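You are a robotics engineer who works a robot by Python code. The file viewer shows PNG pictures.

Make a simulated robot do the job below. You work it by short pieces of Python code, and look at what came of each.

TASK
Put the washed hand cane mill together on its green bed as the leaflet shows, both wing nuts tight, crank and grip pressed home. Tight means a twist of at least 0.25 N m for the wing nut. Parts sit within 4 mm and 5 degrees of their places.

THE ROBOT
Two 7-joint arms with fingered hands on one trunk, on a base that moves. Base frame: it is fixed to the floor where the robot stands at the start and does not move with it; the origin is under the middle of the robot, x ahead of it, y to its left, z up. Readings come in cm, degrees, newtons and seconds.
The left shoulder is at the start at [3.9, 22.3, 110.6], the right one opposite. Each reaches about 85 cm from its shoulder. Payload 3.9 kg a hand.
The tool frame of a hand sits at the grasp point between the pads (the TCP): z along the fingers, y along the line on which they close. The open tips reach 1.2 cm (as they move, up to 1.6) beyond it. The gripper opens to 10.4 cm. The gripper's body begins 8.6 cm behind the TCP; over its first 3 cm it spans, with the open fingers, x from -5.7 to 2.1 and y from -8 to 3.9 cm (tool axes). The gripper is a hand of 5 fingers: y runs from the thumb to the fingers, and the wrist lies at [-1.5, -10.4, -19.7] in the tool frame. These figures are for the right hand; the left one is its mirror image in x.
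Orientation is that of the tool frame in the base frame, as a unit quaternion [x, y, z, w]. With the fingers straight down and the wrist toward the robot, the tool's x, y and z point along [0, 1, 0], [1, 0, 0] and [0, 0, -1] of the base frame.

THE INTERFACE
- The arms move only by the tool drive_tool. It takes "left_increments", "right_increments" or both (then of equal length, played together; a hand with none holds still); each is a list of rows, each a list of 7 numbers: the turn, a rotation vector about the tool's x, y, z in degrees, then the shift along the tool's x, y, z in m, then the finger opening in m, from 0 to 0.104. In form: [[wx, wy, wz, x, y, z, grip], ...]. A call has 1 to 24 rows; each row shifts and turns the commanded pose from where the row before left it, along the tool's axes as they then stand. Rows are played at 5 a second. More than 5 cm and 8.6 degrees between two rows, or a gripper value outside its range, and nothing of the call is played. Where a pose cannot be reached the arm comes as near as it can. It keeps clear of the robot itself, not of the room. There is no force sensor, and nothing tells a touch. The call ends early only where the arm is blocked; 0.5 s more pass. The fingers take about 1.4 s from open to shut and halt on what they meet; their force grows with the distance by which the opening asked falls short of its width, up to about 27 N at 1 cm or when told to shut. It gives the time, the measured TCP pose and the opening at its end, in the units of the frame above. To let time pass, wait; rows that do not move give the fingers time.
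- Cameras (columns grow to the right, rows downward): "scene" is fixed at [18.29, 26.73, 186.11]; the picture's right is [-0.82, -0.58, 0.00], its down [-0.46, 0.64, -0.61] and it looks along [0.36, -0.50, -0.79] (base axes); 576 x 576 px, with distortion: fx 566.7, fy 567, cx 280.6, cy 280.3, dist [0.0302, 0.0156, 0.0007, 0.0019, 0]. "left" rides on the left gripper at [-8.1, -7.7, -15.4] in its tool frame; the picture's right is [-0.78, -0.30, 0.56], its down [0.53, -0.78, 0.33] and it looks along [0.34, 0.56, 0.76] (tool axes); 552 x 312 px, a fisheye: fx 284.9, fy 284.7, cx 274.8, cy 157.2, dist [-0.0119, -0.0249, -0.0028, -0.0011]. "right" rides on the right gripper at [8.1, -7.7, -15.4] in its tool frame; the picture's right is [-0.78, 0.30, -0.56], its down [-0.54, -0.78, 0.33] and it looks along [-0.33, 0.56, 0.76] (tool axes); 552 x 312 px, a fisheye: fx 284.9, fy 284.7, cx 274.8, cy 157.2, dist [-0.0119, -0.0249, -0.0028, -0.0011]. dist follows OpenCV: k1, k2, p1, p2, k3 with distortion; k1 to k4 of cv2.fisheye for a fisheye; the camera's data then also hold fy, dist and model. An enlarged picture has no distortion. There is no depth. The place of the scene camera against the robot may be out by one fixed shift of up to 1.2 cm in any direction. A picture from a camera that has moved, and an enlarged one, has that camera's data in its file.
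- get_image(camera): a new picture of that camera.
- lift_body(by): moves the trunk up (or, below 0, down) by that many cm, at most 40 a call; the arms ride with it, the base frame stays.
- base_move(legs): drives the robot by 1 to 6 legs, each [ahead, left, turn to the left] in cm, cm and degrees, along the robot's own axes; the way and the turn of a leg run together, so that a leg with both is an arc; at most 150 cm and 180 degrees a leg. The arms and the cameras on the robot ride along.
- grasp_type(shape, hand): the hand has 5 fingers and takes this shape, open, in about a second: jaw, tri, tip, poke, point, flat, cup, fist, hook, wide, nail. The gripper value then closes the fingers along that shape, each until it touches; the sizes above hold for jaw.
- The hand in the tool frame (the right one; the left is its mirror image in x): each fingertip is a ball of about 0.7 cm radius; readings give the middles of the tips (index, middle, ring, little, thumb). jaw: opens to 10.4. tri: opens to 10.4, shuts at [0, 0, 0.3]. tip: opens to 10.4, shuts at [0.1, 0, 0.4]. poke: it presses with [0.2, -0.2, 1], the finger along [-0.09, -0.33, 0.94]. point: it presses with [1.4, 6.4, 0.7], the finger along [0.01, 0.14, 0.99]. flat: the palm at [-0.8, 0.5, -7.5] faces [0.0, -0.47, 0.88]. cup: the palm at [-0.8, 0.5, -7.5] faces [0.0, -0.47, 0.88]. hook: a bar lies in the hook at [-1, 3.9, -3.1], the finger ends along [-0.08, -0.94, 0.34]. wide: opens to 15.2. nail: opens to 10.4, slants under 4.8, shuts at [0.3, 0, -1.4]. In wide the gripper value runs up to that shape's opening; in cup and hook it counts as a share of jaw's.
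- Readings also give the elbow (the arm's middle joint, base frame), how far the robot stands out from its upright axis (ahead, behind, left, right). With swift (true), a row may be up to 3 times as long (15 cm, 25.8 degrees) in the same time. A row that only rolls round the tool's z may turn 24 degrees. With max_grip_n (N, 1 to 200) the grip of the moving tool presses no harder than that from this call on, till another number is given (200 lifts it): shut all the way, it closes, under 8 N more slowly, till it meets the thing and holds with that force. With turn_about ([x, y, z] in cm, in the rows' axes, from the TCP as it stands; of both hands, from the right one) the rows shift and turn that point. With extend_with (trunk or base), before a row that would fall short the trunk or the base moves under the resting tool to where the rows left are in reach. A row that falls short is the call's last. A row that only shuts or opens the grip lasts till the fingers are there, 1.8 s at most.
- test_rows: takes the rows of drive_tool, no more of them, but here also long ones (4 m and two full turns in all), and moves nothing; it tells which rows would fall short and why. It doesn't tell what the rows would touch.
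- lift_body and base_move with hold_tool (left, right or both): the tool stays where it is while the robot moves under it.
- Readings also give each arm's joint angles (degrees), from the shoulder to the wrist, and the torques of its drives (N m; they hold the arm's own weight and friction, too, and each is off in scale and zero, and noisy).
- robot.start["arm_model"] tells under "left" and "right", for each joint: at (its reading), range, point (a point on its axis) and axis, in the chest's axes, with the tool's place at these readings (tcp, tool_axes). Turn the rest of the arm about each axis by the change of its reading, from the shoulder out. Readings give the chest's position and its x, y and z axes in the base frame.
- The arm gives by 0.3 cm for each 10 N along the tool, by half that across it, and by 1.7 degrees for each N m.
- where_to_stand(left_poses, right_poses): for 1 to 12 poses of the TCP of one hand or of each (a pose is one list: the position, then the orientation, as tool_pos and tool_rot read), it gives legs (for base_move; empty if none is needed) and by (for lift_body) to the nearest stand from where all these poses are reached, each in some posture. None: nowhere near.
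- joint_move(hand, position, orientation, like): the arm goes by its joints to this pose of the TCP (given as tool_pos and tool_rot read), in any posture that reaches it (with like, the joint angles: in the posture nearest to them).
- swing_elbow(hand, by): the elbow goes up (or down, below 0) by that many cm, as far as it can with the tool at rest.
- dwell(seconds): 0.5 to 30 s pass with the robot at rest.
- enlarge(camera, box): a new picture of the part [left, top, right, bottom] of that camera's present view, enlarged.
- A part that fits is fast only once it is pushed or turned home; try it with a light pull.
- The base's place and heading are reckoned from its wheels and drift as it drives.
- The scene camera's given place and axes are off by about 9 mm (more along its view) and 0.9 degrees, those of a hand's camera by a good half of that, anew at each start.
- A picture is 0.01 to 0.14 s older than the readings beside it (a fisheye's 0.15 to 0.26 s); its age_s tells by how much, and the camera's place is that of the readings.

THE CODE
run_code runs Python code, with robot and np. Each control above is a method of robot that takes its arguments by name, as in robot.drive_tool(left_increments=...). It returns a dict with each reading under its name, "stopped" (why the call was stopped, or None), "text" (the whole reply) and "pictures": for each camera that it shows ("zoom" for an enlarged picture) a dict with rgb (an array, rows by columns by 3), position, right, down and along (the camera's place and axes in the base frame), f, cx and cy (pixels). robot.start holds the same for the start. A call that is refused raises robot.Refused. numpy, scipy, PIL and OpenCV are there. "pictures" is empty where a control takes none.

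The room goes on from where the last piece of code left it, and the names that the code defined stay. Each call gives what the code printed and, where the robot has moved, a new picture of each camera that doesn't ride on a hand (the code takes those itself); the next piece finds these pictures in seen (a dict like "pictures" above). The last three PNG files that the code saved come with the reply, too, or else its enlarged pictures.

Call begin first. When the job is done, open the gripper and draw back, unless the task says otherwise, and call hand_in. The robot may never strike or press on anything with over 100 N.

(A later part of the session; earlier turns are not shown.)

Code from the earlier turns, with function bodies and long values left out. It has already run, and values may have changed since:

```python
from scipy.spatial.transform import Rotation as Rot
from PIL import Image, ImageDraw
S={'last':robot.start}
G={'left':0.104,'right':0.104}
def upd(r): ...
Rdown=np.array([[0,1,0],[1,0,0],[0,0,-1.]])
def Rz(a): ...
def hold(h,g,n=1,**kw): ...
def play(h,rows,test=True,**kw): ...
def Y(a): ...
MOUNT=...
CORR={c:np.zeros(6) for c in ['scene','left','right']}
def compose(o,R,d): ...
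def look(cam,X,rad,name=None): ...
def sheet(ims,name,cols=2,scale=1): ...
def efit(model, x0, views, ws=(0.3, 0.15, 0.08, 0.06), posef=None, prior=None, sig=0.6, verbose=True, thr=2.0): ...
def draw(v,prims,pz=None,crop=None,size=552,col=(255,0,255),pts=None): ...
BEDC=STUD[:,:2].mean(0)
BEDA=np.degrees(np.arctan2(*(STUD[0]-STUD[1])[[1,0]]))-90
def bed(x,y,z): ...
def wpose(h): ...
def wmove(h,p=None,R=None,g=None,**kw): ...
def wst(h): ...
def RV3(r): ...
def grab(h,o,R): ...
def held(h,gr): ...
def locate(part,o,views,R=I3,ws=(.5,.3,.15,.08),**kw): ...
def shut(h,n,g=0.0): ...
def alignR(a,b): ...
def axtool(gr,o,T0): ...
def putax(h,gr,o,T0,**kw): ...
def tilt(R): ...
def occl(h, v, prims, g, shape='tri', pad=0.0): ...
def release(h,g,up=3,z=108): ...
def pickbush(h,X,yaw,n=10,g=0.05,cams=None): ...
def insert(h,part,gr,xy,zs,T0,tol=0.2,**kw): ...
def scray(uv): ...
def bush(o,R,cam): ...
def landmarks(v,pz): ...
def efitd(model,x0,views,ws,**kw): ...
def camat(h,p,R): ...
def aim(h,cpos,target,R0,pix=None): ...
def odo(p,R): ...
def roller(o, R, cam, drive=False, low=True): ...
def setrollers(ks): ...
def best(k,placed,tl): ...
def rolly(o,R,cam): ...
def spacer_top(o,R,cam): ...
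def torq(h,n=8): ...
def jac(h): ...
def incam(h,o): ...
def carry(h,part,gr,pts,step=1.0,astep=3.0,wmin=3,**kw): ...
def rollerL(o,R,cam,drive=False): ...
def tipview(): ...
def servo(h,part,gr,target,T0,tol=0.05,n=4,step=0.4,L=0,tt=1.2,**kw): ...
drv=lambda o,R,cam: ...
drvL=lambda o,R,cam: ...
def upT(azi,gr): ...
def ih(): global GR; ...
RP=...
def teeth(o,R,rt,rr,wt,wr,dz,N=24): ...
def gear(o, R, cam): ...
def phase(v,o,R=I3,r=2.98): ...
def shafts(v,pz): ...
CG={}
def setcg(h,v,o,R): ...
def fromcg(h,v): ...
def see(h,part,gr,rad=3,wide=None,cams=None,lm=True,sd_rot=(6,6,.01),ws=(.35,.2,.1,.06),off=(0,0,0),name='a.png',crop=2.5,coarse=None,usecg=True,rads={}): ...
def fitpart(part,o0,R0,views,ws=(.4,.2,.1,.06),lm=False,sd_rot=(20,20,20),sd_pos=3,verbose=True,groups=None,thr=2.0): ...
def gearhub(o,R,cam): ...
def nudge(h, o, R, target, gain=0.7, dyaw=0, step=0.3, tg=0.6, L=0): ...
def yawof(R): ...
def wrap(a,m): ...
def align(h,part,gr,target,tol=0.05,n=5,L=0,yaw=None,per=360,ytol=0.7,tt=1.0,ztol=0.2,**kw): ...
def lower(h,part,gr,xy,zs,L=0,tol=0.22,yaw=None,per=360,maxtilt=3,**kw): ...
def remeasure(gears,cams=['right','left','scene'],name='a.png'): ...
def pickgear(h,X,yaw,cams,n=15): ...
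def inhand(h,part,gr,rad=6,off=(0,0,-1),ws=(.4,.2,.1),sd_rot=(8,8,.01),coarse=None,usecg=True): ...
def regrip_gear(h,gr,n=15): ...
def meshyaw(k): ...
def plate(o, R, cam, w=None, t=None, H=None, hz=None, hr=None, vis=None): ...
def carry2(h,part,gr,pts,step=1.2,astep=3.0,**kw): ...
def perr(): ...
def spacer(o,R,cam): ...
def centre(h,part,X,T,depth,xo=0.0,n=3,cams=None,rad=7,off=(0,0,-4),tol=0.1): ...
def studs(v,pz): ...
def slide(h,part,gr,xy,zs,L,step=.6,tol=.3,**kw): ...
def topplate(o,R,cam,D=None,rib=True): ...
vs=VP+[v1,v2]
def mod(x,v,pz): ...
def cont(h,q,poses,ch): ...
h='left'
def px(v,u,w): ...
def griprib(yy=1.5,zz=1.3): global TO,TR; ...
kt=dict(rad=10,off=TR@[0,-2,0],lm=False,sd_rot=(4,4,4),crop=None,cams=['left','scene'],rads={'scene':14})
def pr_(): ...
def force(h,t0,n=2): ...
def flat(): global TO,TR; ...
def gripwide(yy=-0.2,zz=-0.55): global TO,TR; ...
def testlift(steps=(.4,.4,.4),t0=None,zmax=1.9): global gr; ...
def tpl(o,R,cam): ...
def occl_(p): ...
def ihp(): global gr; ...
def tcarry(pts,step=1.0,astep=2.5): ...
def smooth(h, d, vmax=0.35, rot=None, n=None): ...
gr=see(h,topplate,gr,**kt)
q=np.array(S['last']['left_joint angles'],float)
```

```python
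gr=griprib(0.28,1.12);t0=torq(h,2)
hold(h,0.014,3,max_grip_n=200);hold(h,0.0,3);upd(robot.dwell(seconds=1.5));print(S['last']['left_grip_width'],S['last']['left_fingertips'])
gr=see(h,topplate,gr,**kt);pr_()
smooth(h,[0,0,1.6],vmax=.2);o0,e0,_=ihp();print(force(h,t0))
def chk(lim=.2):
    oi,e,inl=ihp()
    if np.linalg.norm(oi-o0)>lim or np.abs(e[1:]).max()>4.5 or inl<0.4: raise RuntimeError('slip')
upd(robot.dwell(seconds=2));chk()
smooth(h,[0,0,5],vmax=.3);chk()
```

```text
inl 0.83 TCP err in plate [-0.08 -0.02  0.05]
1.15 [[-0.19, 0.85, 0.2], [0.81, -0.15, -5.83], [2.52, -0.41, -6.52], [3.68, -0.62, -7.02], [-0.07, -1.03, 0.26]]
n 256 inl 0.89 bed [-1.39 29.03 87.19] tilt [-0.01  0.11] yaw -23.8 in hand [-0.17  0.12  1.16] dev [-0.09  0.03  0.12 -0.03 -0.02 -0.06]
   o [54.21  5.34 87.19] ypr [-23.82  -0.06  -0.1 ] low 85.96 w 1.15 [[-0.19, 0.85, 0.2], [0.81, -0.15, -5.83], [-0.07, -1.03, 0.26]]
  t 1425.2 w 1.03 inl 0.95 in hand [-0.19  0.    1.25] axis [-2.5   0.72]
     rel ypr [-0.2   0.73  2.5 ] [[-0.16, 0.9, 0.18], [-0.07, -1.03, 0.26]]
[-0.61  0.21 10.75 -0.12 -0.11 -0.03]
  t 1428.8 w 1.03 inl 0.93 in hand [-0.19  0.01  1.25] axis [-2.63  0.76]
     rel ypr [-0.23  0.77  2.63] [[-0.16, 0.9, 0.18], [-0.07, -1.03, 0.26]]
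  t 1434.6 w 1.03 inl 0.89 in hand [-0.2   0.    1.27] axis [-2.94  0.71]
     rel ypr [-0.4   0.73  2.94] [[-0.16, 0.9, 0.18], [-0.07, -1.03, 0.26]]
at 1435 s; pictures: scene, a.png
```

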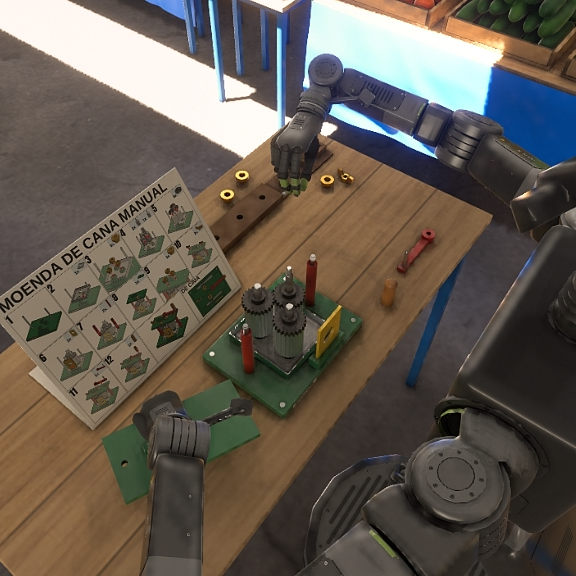

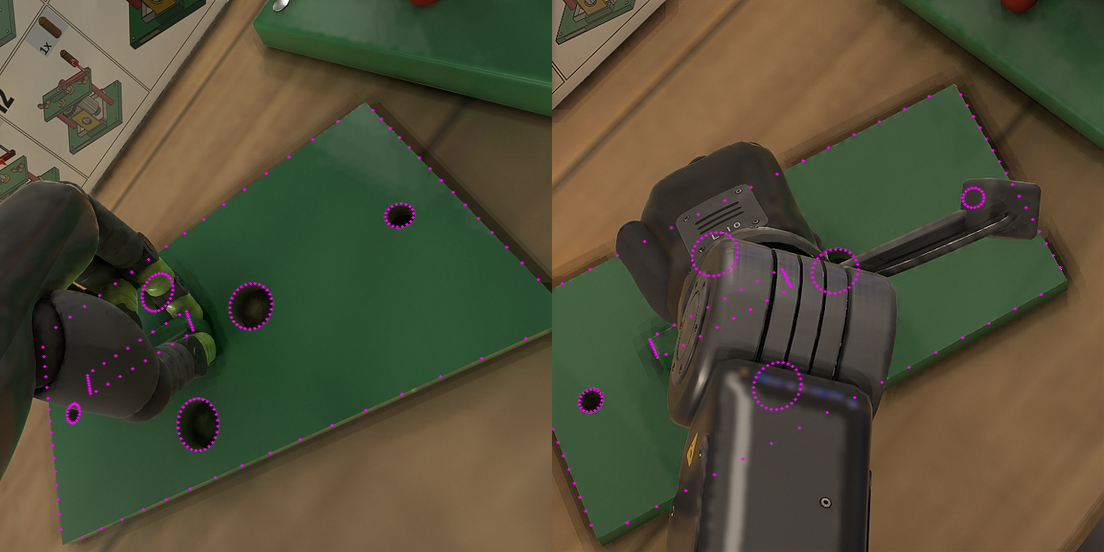

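```python
def chk(lim=.25,ang=6):
    oi,e,inl=ihp()
    if np.linalg.norm(oi-o0)>lim or np.abs(e[1:]).max()>ang or inl<0.4: raise RuntimeError('slip')
for i in range(3):
    o,R=held(h,gr);smooth(h,[0,-0.6,min(5.5,110.0-o[2])],vmax=.33);chk()
print(held(h,gr)[0]);wst(h)
Image.fromarray(draw(inhand.v,topplate(*inhand.pose,0))).save('a.png')
```

```text
t 1440.2 w 1.0 inl 0.94 in hand [-0.23 -0.03  1.28] axis [-2.87  0.72]
     rel ypr [-1.12  0.78  2.86] [[-0.23, 0.94, 0.27], [-0.07, -1.03, 0.26]]
  t 1445.6 w 1.0 inl 0.89 in hand [-0.28 -0.03  1.31] axis [-3.19  0.89]
     rel ypr [1.22 0.82 3.21] [[-0.2, 0.94, 0.18], [-0.16, -1.04, 0.21]]
  t 1451.1 w 0.99 inl 0.89 in hand [-0.23 -0.03  1.32] axis [-3.52  1.03]
     rel ypr [-0.64  1.07  3.51] [[-0.19, 0.92, 0.33], [-0.15, -0.91, 0.19]]
[ 54.11   3.52 110.06]
left W [ 54.17   3.72 111.37] ypr [-23.86  -0.16   0.03] w 0.99 q [ 92.  74. -81. 125.  78. -66.  30.] el [ 25.  32. 127.]
at 1451 s; pictures: scene, a.png
```

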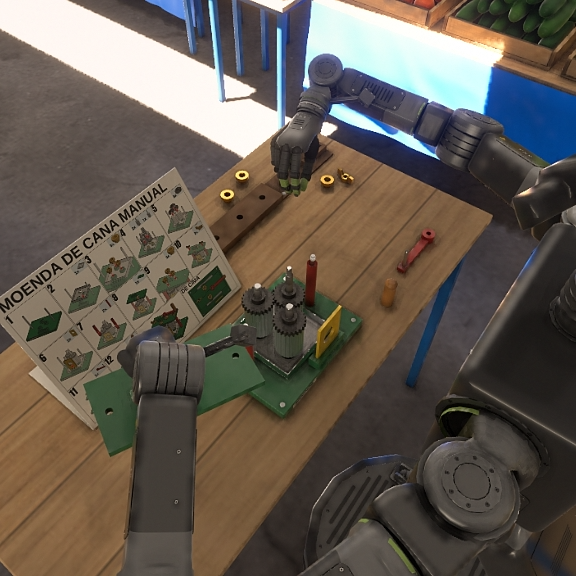

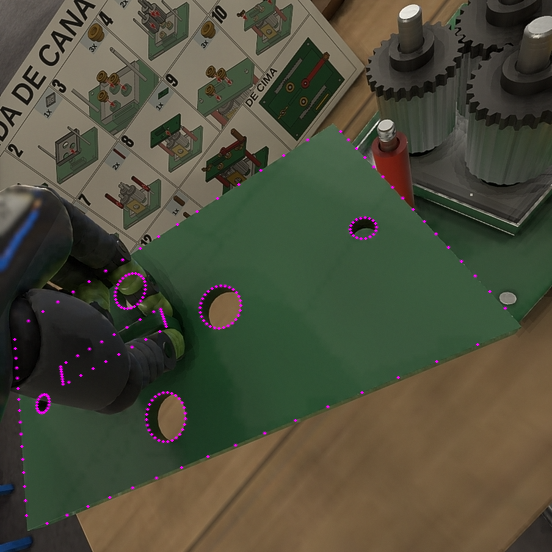

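```python
for i in range(5):
    o,R=held(h,gr);k=1/(5-i);d=(np.r_[BEDC,110.1]-o)*k
    smooth(h,d,vmax=.35,rot=[0,0,(BEDA-yawof(R))*k]);chk()
    o,R=held(h,gr);low=min((o+R@[sx*6,sy*12,-1.2])[2] for sx in(1,-1) for sy in(1,-1));print('low',low)
    assert low>107.5
wst(h)
ktm=dict(rad=11,off=(0,-3,0),cams=['left','right','scene'],rads={'scene':14,'right':13},wide=(bed(0,-5,92),15),lm=True,sd_rot=(4,4,4),crop=None,ws=(.45,.3,.15,.08))
vs=[look(c,bed(0,-3,103),15) for c in ktm['cams']];o,R=held(h,gr)
sheet([draw(v,topplate(o,R,0)+landmarks(v,v.pose())) for v in vs],'a.png',3)
```

```text
t 1456.6 w 1.0 inl 0.92 in hand [-0.21 -0.03  1.32] axis [-4.17  0.9 ]
     rel ypr [1.33 0.81 4.19] [[-0.09, 0.92, 0.25], [-0.15, -0.91, 0.19]]
low 107.81009709212476
  t 1462.1 w 0.97 inl 0.54 in hand [-0.53 -0.14  1.55] axis [-7.42 -2.01]
     rel ypr [-3.62 -1.55  7.55] [[-0.23, 0.86, 0.24], [0.04, -0.99, 0.21]]
Traceback (most recent call last):
  File "code168", line 3, in <module>
    smooth(h,d,vmax=.35,rot=[0,0,(BEDA-yawof(R))*k]);chk()
                                                     ~~~^^
  File "code167", line 3, in chk
    if np.linalg.norm(oi-o0)>lim or np.abs(e[1:]).max()>ang or inl<0.4: raise RuntimeError('slip')
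                                                                        ^^^^^^^^^^^^^^^^^^^^^^^^^^
RuntimeError: slip
at 1462 s; pictures: scene, 3140_zoom.png, 3144_zoom.png
```

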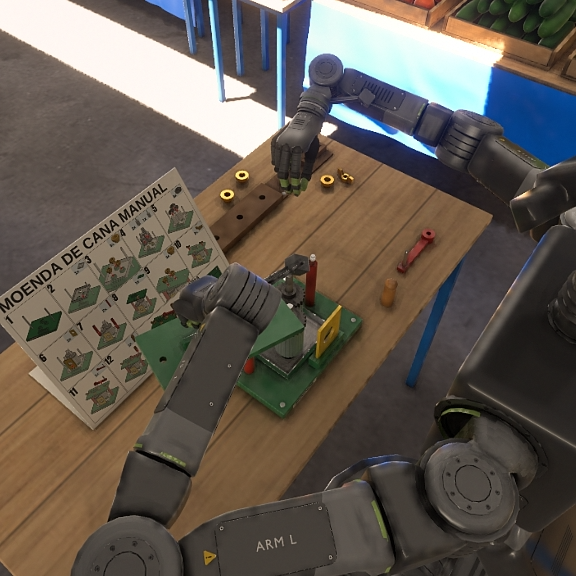

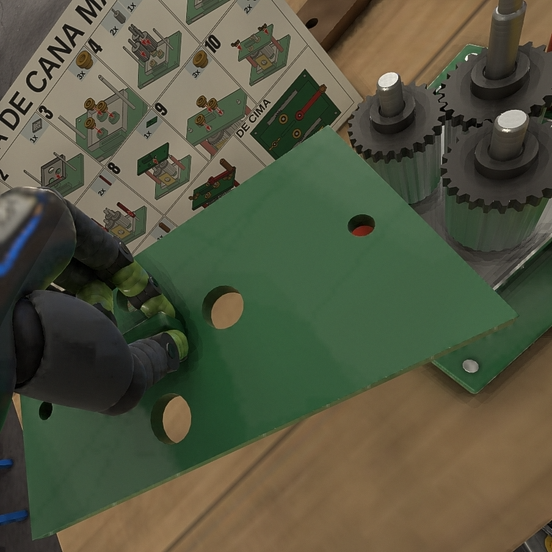

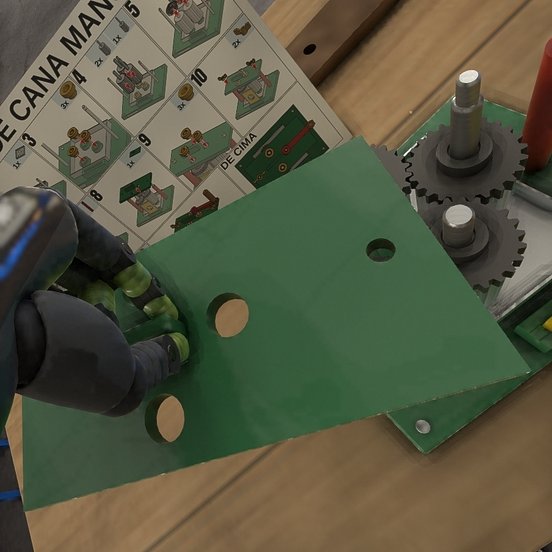

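```python
CG.pop(h,None)
p,T=wpose(h)
def relgr(x,y,z,yaw,pit,rol): return np.array([x,y,z]),Rdown.T@Rot.from_euler('ZYX',[yaw,pit,rol],degrees=True).as_matrix()
def refit():
    global gr
    v=look(h,held(h,gr)[0]+held(h,gr)[1]@[0,-3,0],11);best=None
    for yw in (-9,-6,-3,0,3,6):
        o,R=held(h,relgr(-.25,0,1.35,yw,.9,4));o,R=fitpart(topplate,o,R,[v],ws=(.6,.3,.15),sd_rot=(5,5,5),verbose=False);sc=efit.inl*efit.n;v.d=np.zeros(6)
        if best is None or sc>best[0]: best=(sc,o,R)
    gr=grab(h,*best[1:]);CG.pop(h,None);return ihp()
for i in range(3):
    refit();upd(robot.dwell(seconds=.7))
ktm=dict(rad=11,off=(0,-3,0),cams=['left','right','scene'],rads={'scene':14,'right':13},lm=False,sd_rot=(4,4,4),crop=None,ws=(.45,.3,.15,.08))
gr=see(h,topplate,gr,**ktm);pr_()
```

```text
t 1462.7 w 0.97 inl 0.77 in hand [-0.19 -0.1   1.36] axis [-4.19 -0.84]
     rel ypr [-4.8  -0.49  4.25] [[-0.23, 0.86, 0.24], [0.04, -0.99, 0.21]]
  t 1464.0 w 0.98 inl 0.82 in hand [-0.19 -0.1   1.35] axis [-3.9  -0.75]
     rel ypr [-4.69 -0.43  3.95] [[-0.23, 0.86, 0.24], [-0.1, -1.05, 0.26]]
  t 1465.3 w 0.96 inl 0.89 in hand [-0.37  0.01  1.38] axis [-3.1  -0.01]
     rel ypr [12.46 -0.68  3.02] [[-0.1, 0.82, 0.15], [-0.45, -1.01, 0.18]]
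n 304 inl 0.76 bed [ -0.97  16.11 110.14] tilt [-0.28 -3.17] yaw -8.3 in hand [-0.55 -0.12  1.28] dev [ 0.1  -0.03 -0.12  0.06  0.17  0.08]
   o [ 54.27  -7.59 110.14] ypr [-8.27  0.18  3.18] low 108.26 w 0.96 [[-0.22, 0.72, 0.15], [0.78, -0.22, -5.88], [-0.13, -1.06, 0.2]]
at 1467 s; pictures: scene, a.png
```

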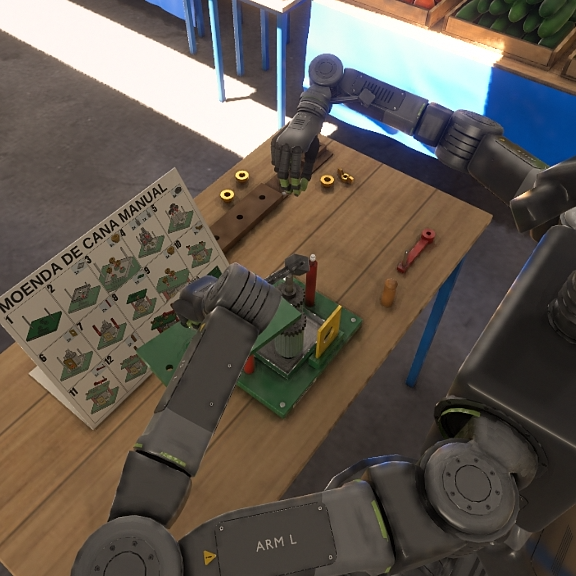

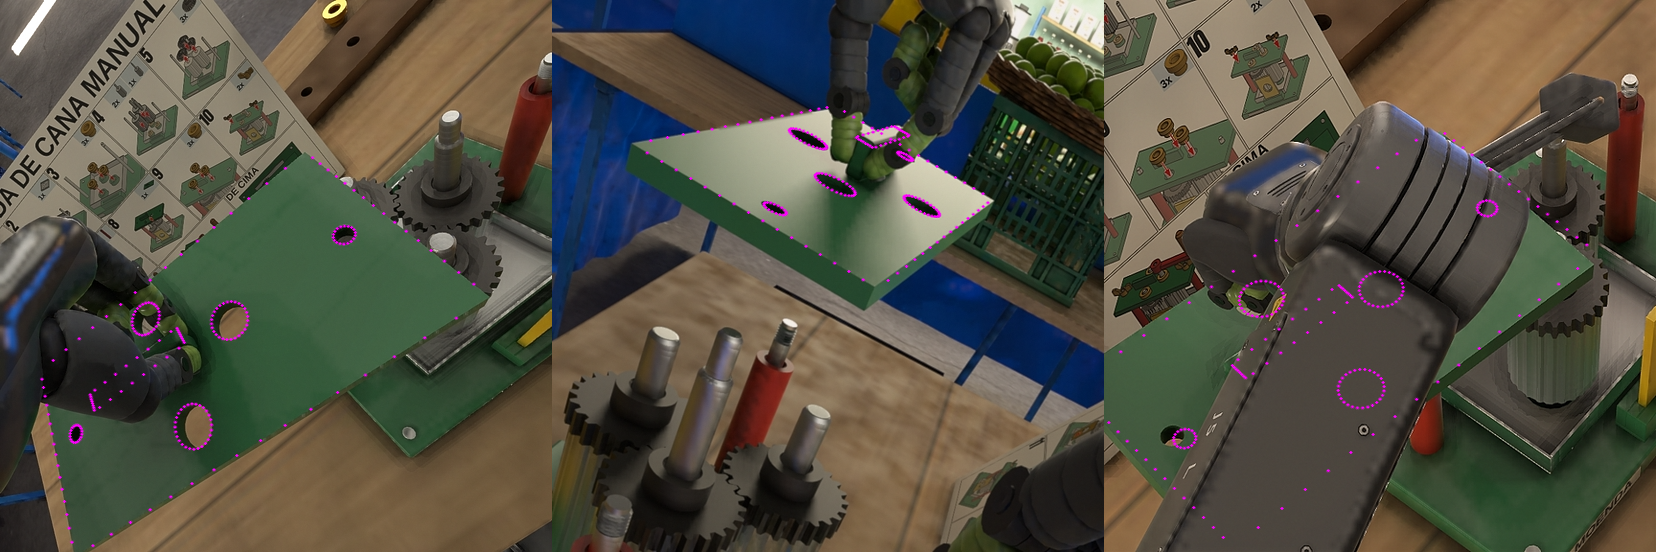

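```python
B=[]
for i in range(14):
    r=robot.get_image(camera='left');B.append((r.get('time_s'),r['pictures']['left']['rgb'],r.get('left_fingertips'),r['text'][:40]))
print([(b[0],b[3]) for b in B][::13])
sheet([b[1][60:260,230:500] for b in B],'a.png',5)
```

```text
[(None, 'taken'), (None, 'taken')]
at 1467 s; pictures: a.png
```

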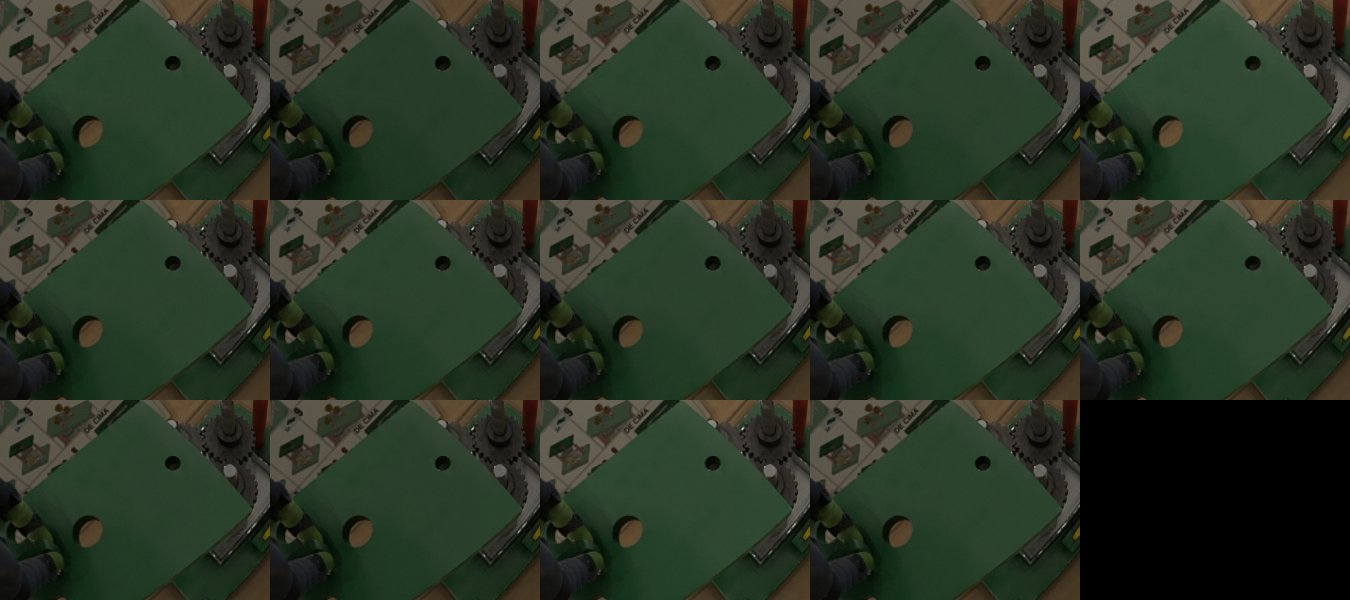

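```python
def snap(yaws=(-20,-15,-10,-5,0,5,10,15,20)):
    p,T=wpose(h);v=look(h,p+T@[-3,0,1.3],12);best=None
    for yw in yaws:
        o,R=held(h,relgr(-.25-0.008*yw,0,1.37,yw,0,3.5));v.d=np.zeros(6)
        x=efit(lambda x,vv,pz:topplate(o+x[:3],RV3(x[3:])@R,pz[0]),np.zeros(6),[v],(.6,.3),prior=lambda x:x/np.r_[.3,.3,.3,3,3,4],verbose=False);sc=efit.inl*efit.n
        if best is None or sc>best[0]: best=(sc,o+x[:3],RV3(x[3:])@R)
    _,o,R=best
    x=efit(lambda x,vv,pz:topplate(o+x[:3],RV3(x[3:])@R,pz[0]),np.zeros(6),[v],(.3,.15,.08),prior=lambda x:x/np.r_[1,1,1,6,6,6],verbose=False);o,R=o+x[:3],RV3(x[3:])@R
    oc,Rc=v.pose();tm,Rm=compose(*MOUNT[h],CORR[h]);oi=tm+Rm@(Rc.T@(o-oc));e=Rot.from_matrix(Rdown@Rm@Rc.T@R).as_euler('ZYX',degrees=True)
    print('t',S['last']['time_s'],'inl %.2f'%efit.inl,'in hand',oi,'rel',e,np.array(S['last'][h+'_fingertips'])[[0,4]].tolist());snap.v=v;snap.pose=(o,R);setcg(h,v,o,R)
    return grab(h,o,R),oi,e
for i in range(5):
    upd(robot.dwell(seconds=.5));g_,oi,e=snap()
    if abs(e[0])>17: break
```

```text
t 1467.1 inl 0.84 in hand [-0.06 -0.1   1.36] rel [-14.75   0.89   5.15] [[-0.22, 0.72, 0.15], [0.3, -0.93, 0.03]]
t 1467.6 inl 0.86 in hand [ 0.04 -0.12  1.38] rel [-18.13   1.14   5.93] [[-0.22, 0.72, 0.15], [0.29, -1.1, 0.27]]
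at 1468 s; pictures: scene, 3178_zoom.png, 3180_zoom.png
```

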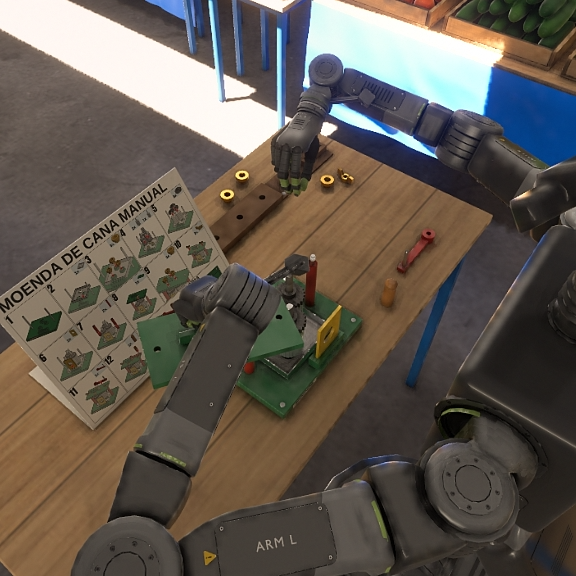

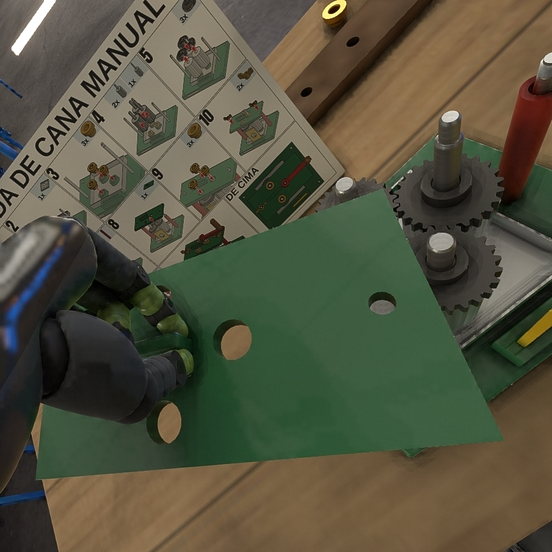

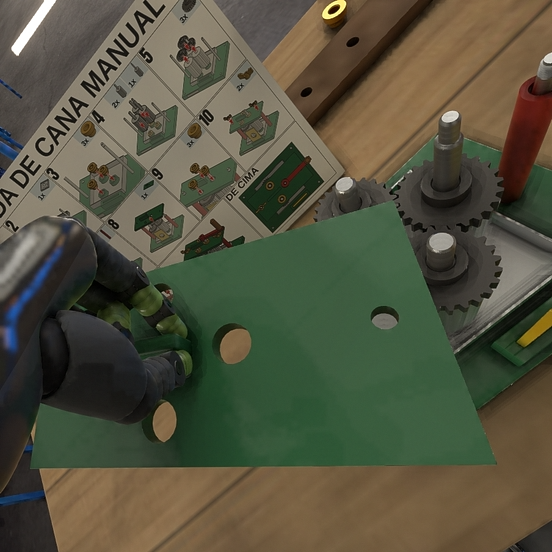

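```python
o,R=snap.pose;print(o)
smooth(h,np.array([54.5,-6.2,104.55])-o,vmax=3,n=7)
for i in range(4):
    g_,oi,e=snap((-30,-25,-20,-15,-10,-5,0,5,10,15,20,25,30));print('  world',snap.pose[0],Rot.from_matrix(snap.pose[1]).as_euler('ZYX',degrees=True))
    if i<3: upd(robot.dwell(seconds=.5))
Image.fromarray(draw(snap.v,topplate(*snap.pose,0))).save('a.png')
```

```text
[ 54.38  -7.06 110.1 ]
t 1469.3 inl 0.91 in hand [-0.45  0.06  1.42] rel [14.73 -1.26  0.22] [[-0.05, 0.77, 0.21], [-0.39, -0.94, 0.18]]
  world [ 54.43  -6.81 104.56] [-0.6  -1.14  0.3 ]
t 1469.8 inl 0.90 in hand [-0.48  0.06  1.4 ] rel [14.4  -1.37 -1.71] [[-0.05, 0.77, 0.21], [-0.39, -0.94, 0.18]]
  world [ 54.41  -6.84 104.57] [-0.92 -1.25 -1.66]
t 1470.3 inl 0.90 in hand [-0.45  0.06  1.4 ] rel [13.22 -1.46 -1.67] [[-0.05, 0.77, 0.21], [-0.39, -0.94, 0.18]]
  world [ 54.42  -6.81 104.58] [-2.1  -1.34 -1.62]
t 1470.9 inl 0.92 in hand [-0.45  0.06  1.4 ] rel [13.27 -1.47 -1.61] [[-0.15, 0.75, 0.15], [-0.28, -0.98, 0.2]]
  world [ 54.42  -6.8  104.59] [-2.04 -1.35 -1.57]
at 1471 s; pictures: scene, a.png
```

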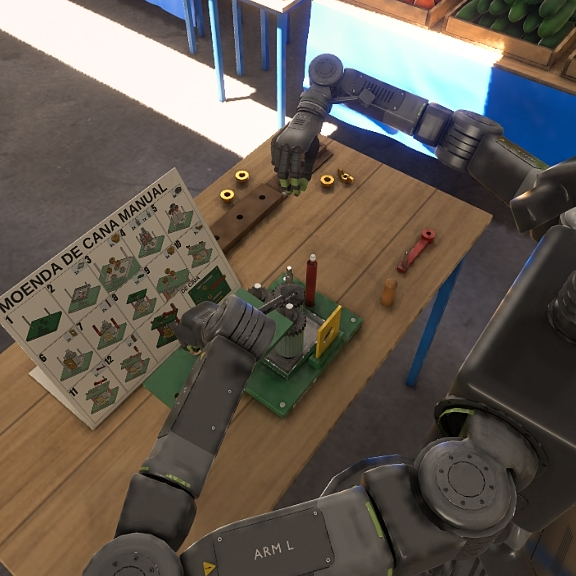

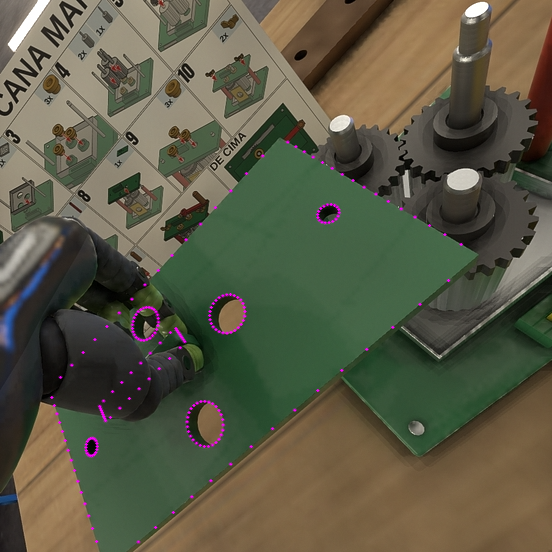

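```python
smooth(h,[0,0,0],rot=[0,0,13.0],vmax=.4)
for i in range(2):
    upd(robot.dwell(seconds=.5));gr,oi,e=snap((-10,-5,0,5,10));print('  world',snap.pose[0],Rot.from_matrix(snap.pose[1]).as_euler('ZYX',degrees=True))
wst(h)
ktm=dict(rad=12,off=(0,-3,0),cams=['left','right','scene'],rads={'scene':14,'right':13},lm=True,wide=(bed(0,-5,94),14),sd_rot=(4,4,4),crop=None,ws=(.35,.2,.1,.06))
gr=see(h,topplate,gr,**ktm);pr_()
```

```text
t 1474.8 inl 0.90 in hand [-0.28 -0.1   1.41] rel [-11.17  -0.62  -2.32] [[-0.15, 0.75, 0.15], [0.03, -0.97, 0.23]]
  world [ 54.46  -6.73 104.46] [-13.41  -0.62  -2.44]
t 1475.3 inl 0.83 in hand [-0.32 -0.1   1.4 ] rel [-8.85 -1.26 -2.21] [[-0.15, 0.75, 0.15], [0.03, -0.97, 0.23]]
  world [ 54.45  -6.78 104.46] [-11.08  -1.25  -2.31]
left W [ 54.6   -6.37 105.67] ypr [-2.14  0.    0.16] w 0.9 q [ 87.  51. -86. 130.  53. -84.  78.] el [ 36.  25. 124.]
n 1297 inl 0.79 bed [ -0.65  17.07 104.36] tilt [0.08 2.56] yaw -10.9 in hand [-0.27  0.03  1.3 ] dev [-0.14  0.03  0.19  0.13  0.09 -0.06]
   o [ 54.61  -6.64 104.36] ypr [-10.94  -0.41  -2.53] low 102.59 w 0.91 [[-0.15, 0.75, 0.15], [0.78, -0.22, -5.88], [-0.09, -1.01, 0.22]]
at 1476 s; pictures: scene, a.png
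```

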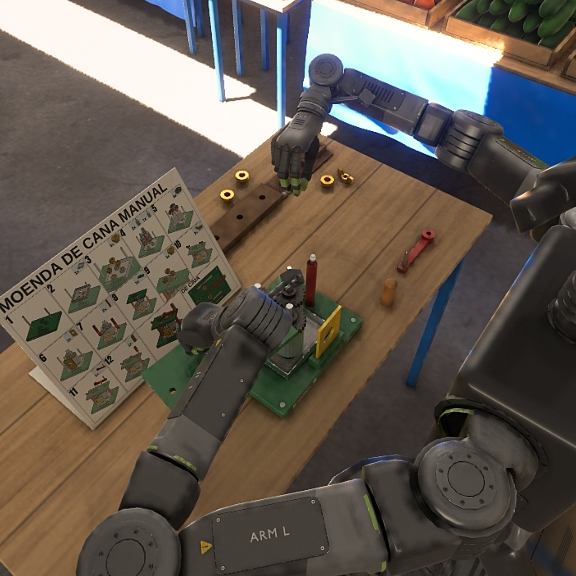

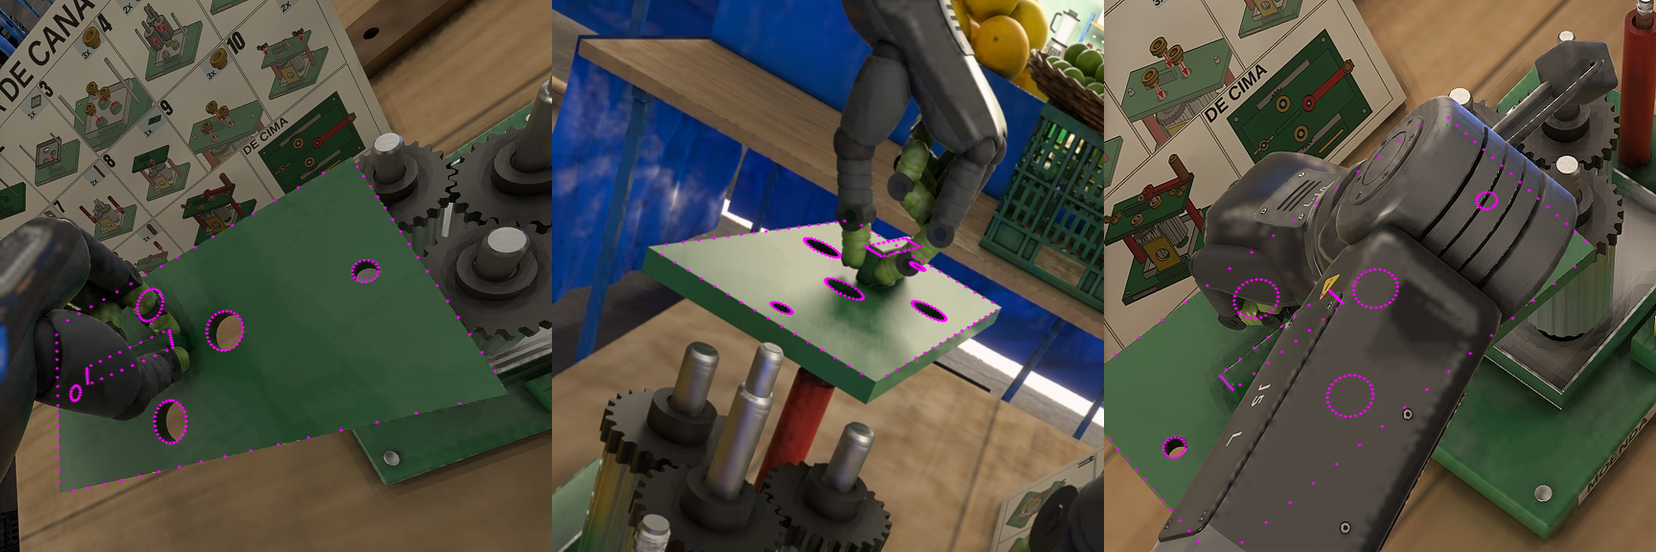

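```python
for i in range(6):
    upd(robot.dwell(seconds=.7));gr,oi,e=snap((-15,-10,-5,0,5,10,15))
    if abs(e[0])>17 or oi[2]>1.6: break
```

```text
t 1476.6 inl 0.86 in hand [-0.44 -0.07  1.42] rel [ 0.57 -0.26 -2.72] [[-0.15, 0.75, 0.15], [-0.23, -1.0, 0.19]]
t 1477.3 inl 0.88 in hand [-0.51 -0.01  1.43] rel [ 7.68  0.24 -2.85] [[-0.15, 0.75, 0.15], [-0.44, -0.97, 0.15]]
t 1478.0 inl 0.89 in hand [-0.5   0.02  1.44] rel [ 7.46  0.08 -2.78] [[-0.15, 0.75, 0.15], [-0.44, -0.97, 0.15]]
t 1478.7 inl 0.90 in hand [-0.46 -0.    1.42] rel [ 6.42  0.5  -2.66] [[-0.15, 0.75, 0.15], [-0.26, -1.03, 0.16]]
t 1479.4 inl 0.92 in hand [-0.46 -0.    1.42] rel [ 6.45  0.47 -2.65] [[-0.15, 0.75, 0.15], [-0.26, -1.03, 0.16]]
t 1480.1 inl 0.91 in hand [-0.45 -0.01  1.42] rel [ 6.24  0.31 -2.67] [[-0.15, 0.75, 0.15], [-0.26, -1.03, 0.16]]
at 1480 s; pictures: scene, 3212_zoom.png, 3214_zoom.png, 3216_zoom.png
```

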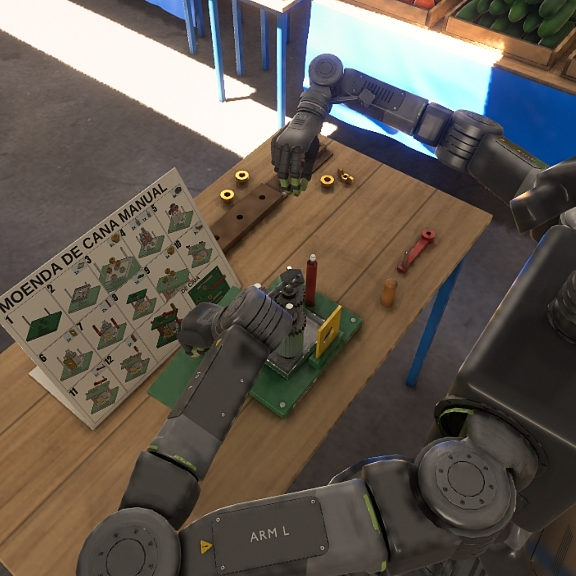

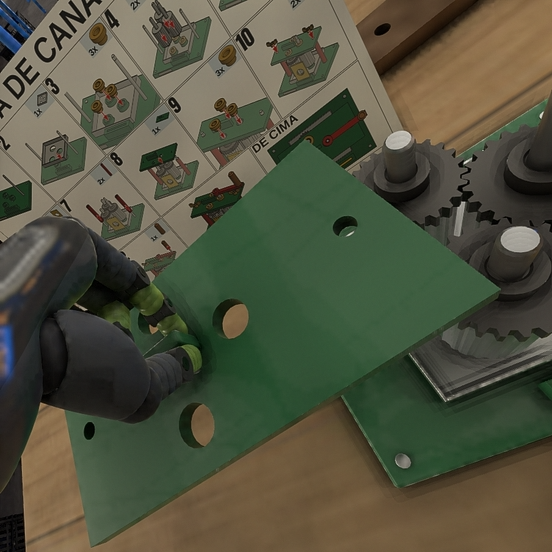

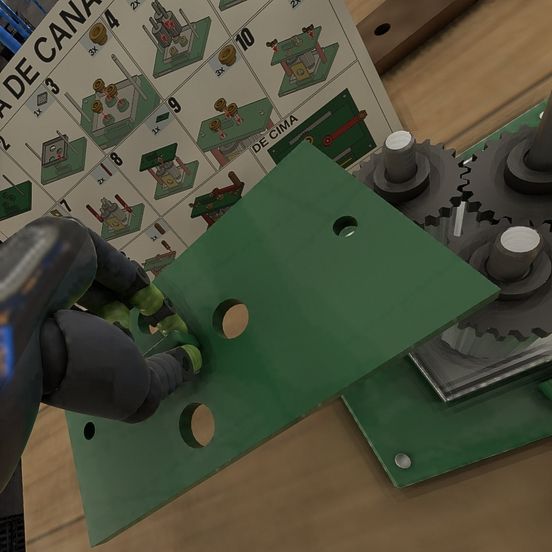

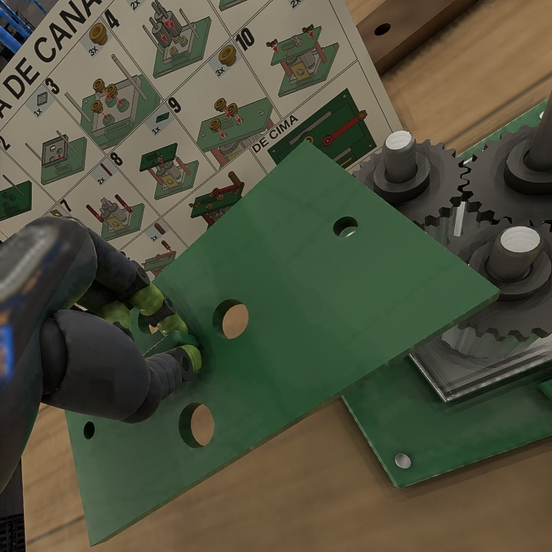

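```python
def sn(w=8):
    global gr,E
    c=E[0] if 'E' in globals() else 0
    gr,oi,E=snap(tuple(c+np.arange(-w,w+1,4)))
    if efit.inl<.7: gr,oi,E=snap((-25,-20,-15,-10,-5,0,5,10,15,20,25))
    print('     world',snap.pose[0],Rot.from_matrix(snap.pose[1]).as_euler('ZYX',degrees=True));return oi,E
E=e
for i in range(3):
    p,T=wpose(h);play(h,[[0,0,0,*(T.T@np.array([0.035,0,0])/100),0.]]*7);oi,e=sn()
    if abs(e[0])<1.0 or e[0]<0: break
for i in range(2):
    upd(robot.dwell(seconds=.7));sn()
```

```text
t 1481.9 inl 0.86 in hand [-0.37 -0.06  1.42] rel [ 1.74  0.99 -2.18] [[-0.15, 0.75, 0.15], [-0.09, -1.05, 0.2]]
     world [ 54.71  -6.66 104.45] [-0.5   0.96 -2.25]
t 1483.3 inl 0.78 in hand [-0.36 -0.09  1.35] rel [-0.68  1.18 -1.96] [[-0.15, 0.75, 0.15], [-0.09, -1.05, 0.2]]
     world [ 54.9   -6.76 104.47] [-2.96  1.23 -2.06]
t 1484.0 inl 0.83 in hand [-0.34 -0.08  1.41] rel [-0.77  1.53 -2.61] [[-0.15, 0.75, 0.15], [-0.09, -1.05, 0.2]]
     world [ 54.91  -6.75 104.42] [-3.05  1.57 -2.71]
t 1484.7 inl 0.83 in hand [-0.34 -0.08  1.41] rel [-0.71  1.52 -2.62] [[-0.15, 0.75, 0.15], [-0.09, -1.05, 0.2]]
     world [ 54.9   -6.75 104.41] [-2.99  1.57 -2.72]
at 1485 s; pictures: scene, 3223_zoom.png, 3225_zoom.png, 3227_zoom.png
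```

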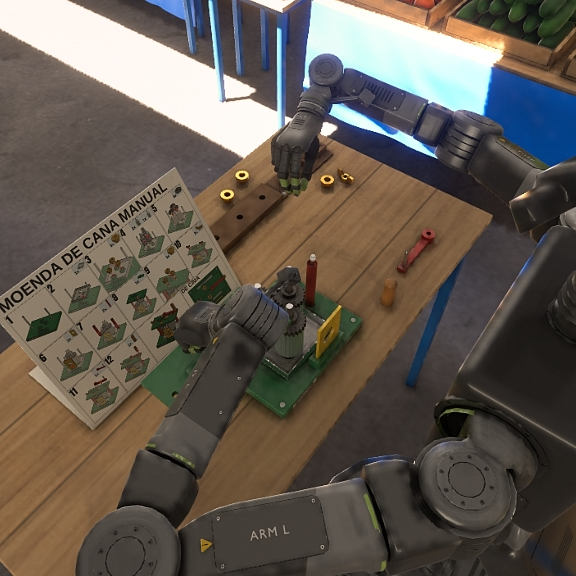

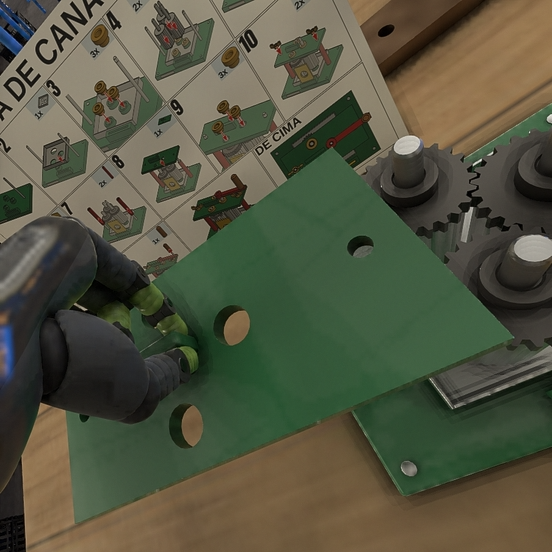

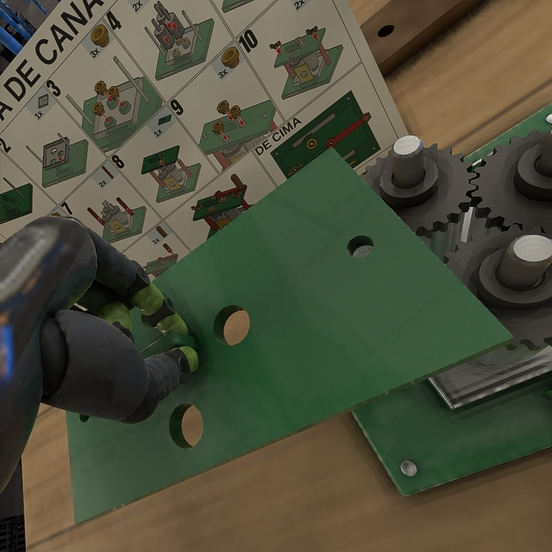

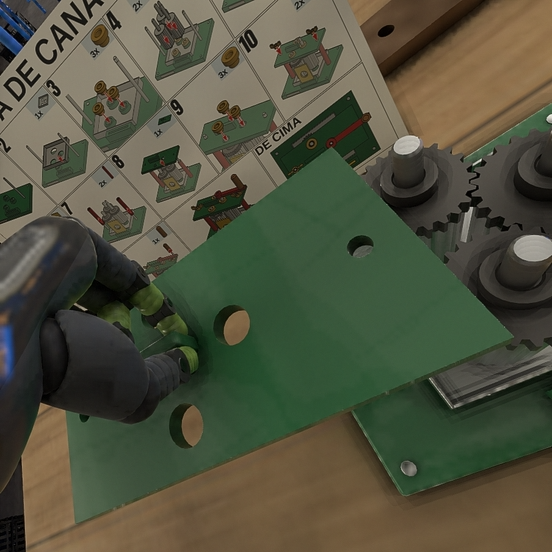

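```python
for i in range(4):
    smooth(h,[0,0,.5],n=5);oi,e=sn();o,R=snap.pose
    under=(o+R@[0,-7,-1.2])[2];print('   underside at stud %.2f'%under)
    if under>103.65 or abs(e[0])>5: break
```

```text
t 1486.0 inl 0.80 in hand [-0.27 -0.08  1.44] rel [-2.17  1.4   0.43] [[-0.15, 0.75, 0.15], [-0.04, -0.99, 0.12]]
     world [ 54.97  -6.75 104.96] [-4.4   1.37  0.42]
   underside at stud 103.71
at 1486 s; pictures: scene, 3231_zoom.png
```

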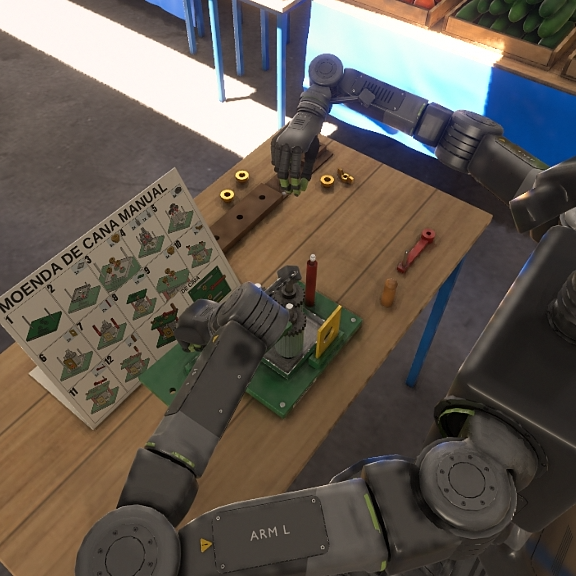

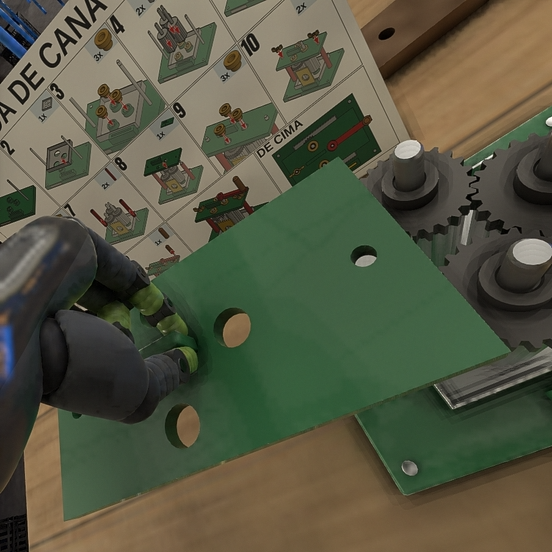

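```python
smooth(h,[0,0,5.8],vmax=3,n=11);oi,e=sn();o,R=snap.pose
print('low',min((o+R@[sx*6,sy*12,-1.2])[2] for sx in(1,-1) for sy in(1,-1)),S['last']['left_fingertips'])
```

```text
t 1488.5 inl 0.84 in hand [-0.23 -0.13  1.42] rel [-2.83  1.4   2.14] [[-0.11, 0.79, 0.16], [-0.19, -1.02, 0.17]]
     world [ 54.94  -6.62 110.67] [-5.02  1.39  2.11]
low 108.88701174962107 [[-0.11, 0.79, 0.16], [0.78, -0.22, -5.88], [2.5, -0.4, -6.64], [3.68, -0.62, -7.02], [-0.19, -1.02, 0.17]]
at 1488 s; pictures: scene, 3235_zoom.png
```

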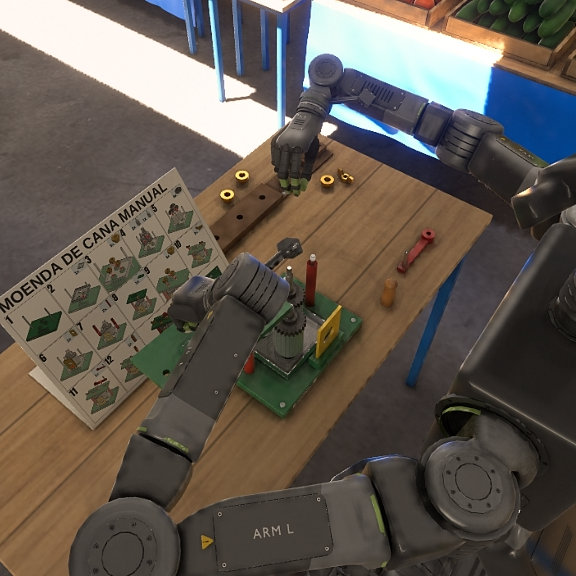

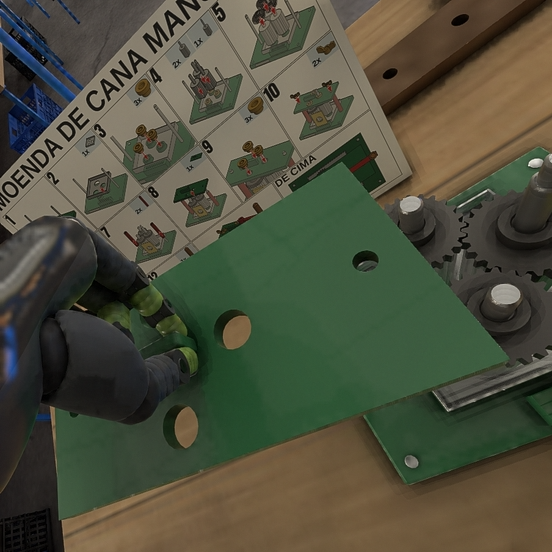

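```python
o,R=snap.pose
smooth(h,np.array([54.66,-23.85,109.9])-o,vmax=5,n=17);oi,e=sn();o,R=snap.pose
print('low',min((o+R@[sx*6,sy*12,-1.2])[2] for sx in(1,-1) for sy in(1,-1)),S['last']['left_fingertips'])
vs=[look(c,bed(0,-3,106),12) for c in ('left','right','scene')]
sheet([draw(v,topplate(o,R,0)+landmarks(v,v.pose())) for v in vs],'a.png',3)
print('drive hole',o+R@[0,-2.5,-1.2],'shaft',RP[2])
```

```text
t 1492.9 inl 0.83 in hand [-0.21 -0.11  1.48] rel [-2.39  1.5   1.9 ] [[-0.11, 0.79, 0.16], [-0.19, -1.02, 0.17]]
     world [ 54.74 -23.8  110.02] [-4.59  1.46  1.95]
low 108.25634737456146 [[-0.11, 0.79, 0.16], [0.78, -0.22, -5.88], [2.5, -0.4, -6.64], [3.68, -0.62, -7.02], [-0.19, -1.02, 0.17]]
drive hole [ 54.51 -26.25 108.73] shaft [ 54.7  -26.2   98.29]
at 1493 s; pictures: scene, a.png
```

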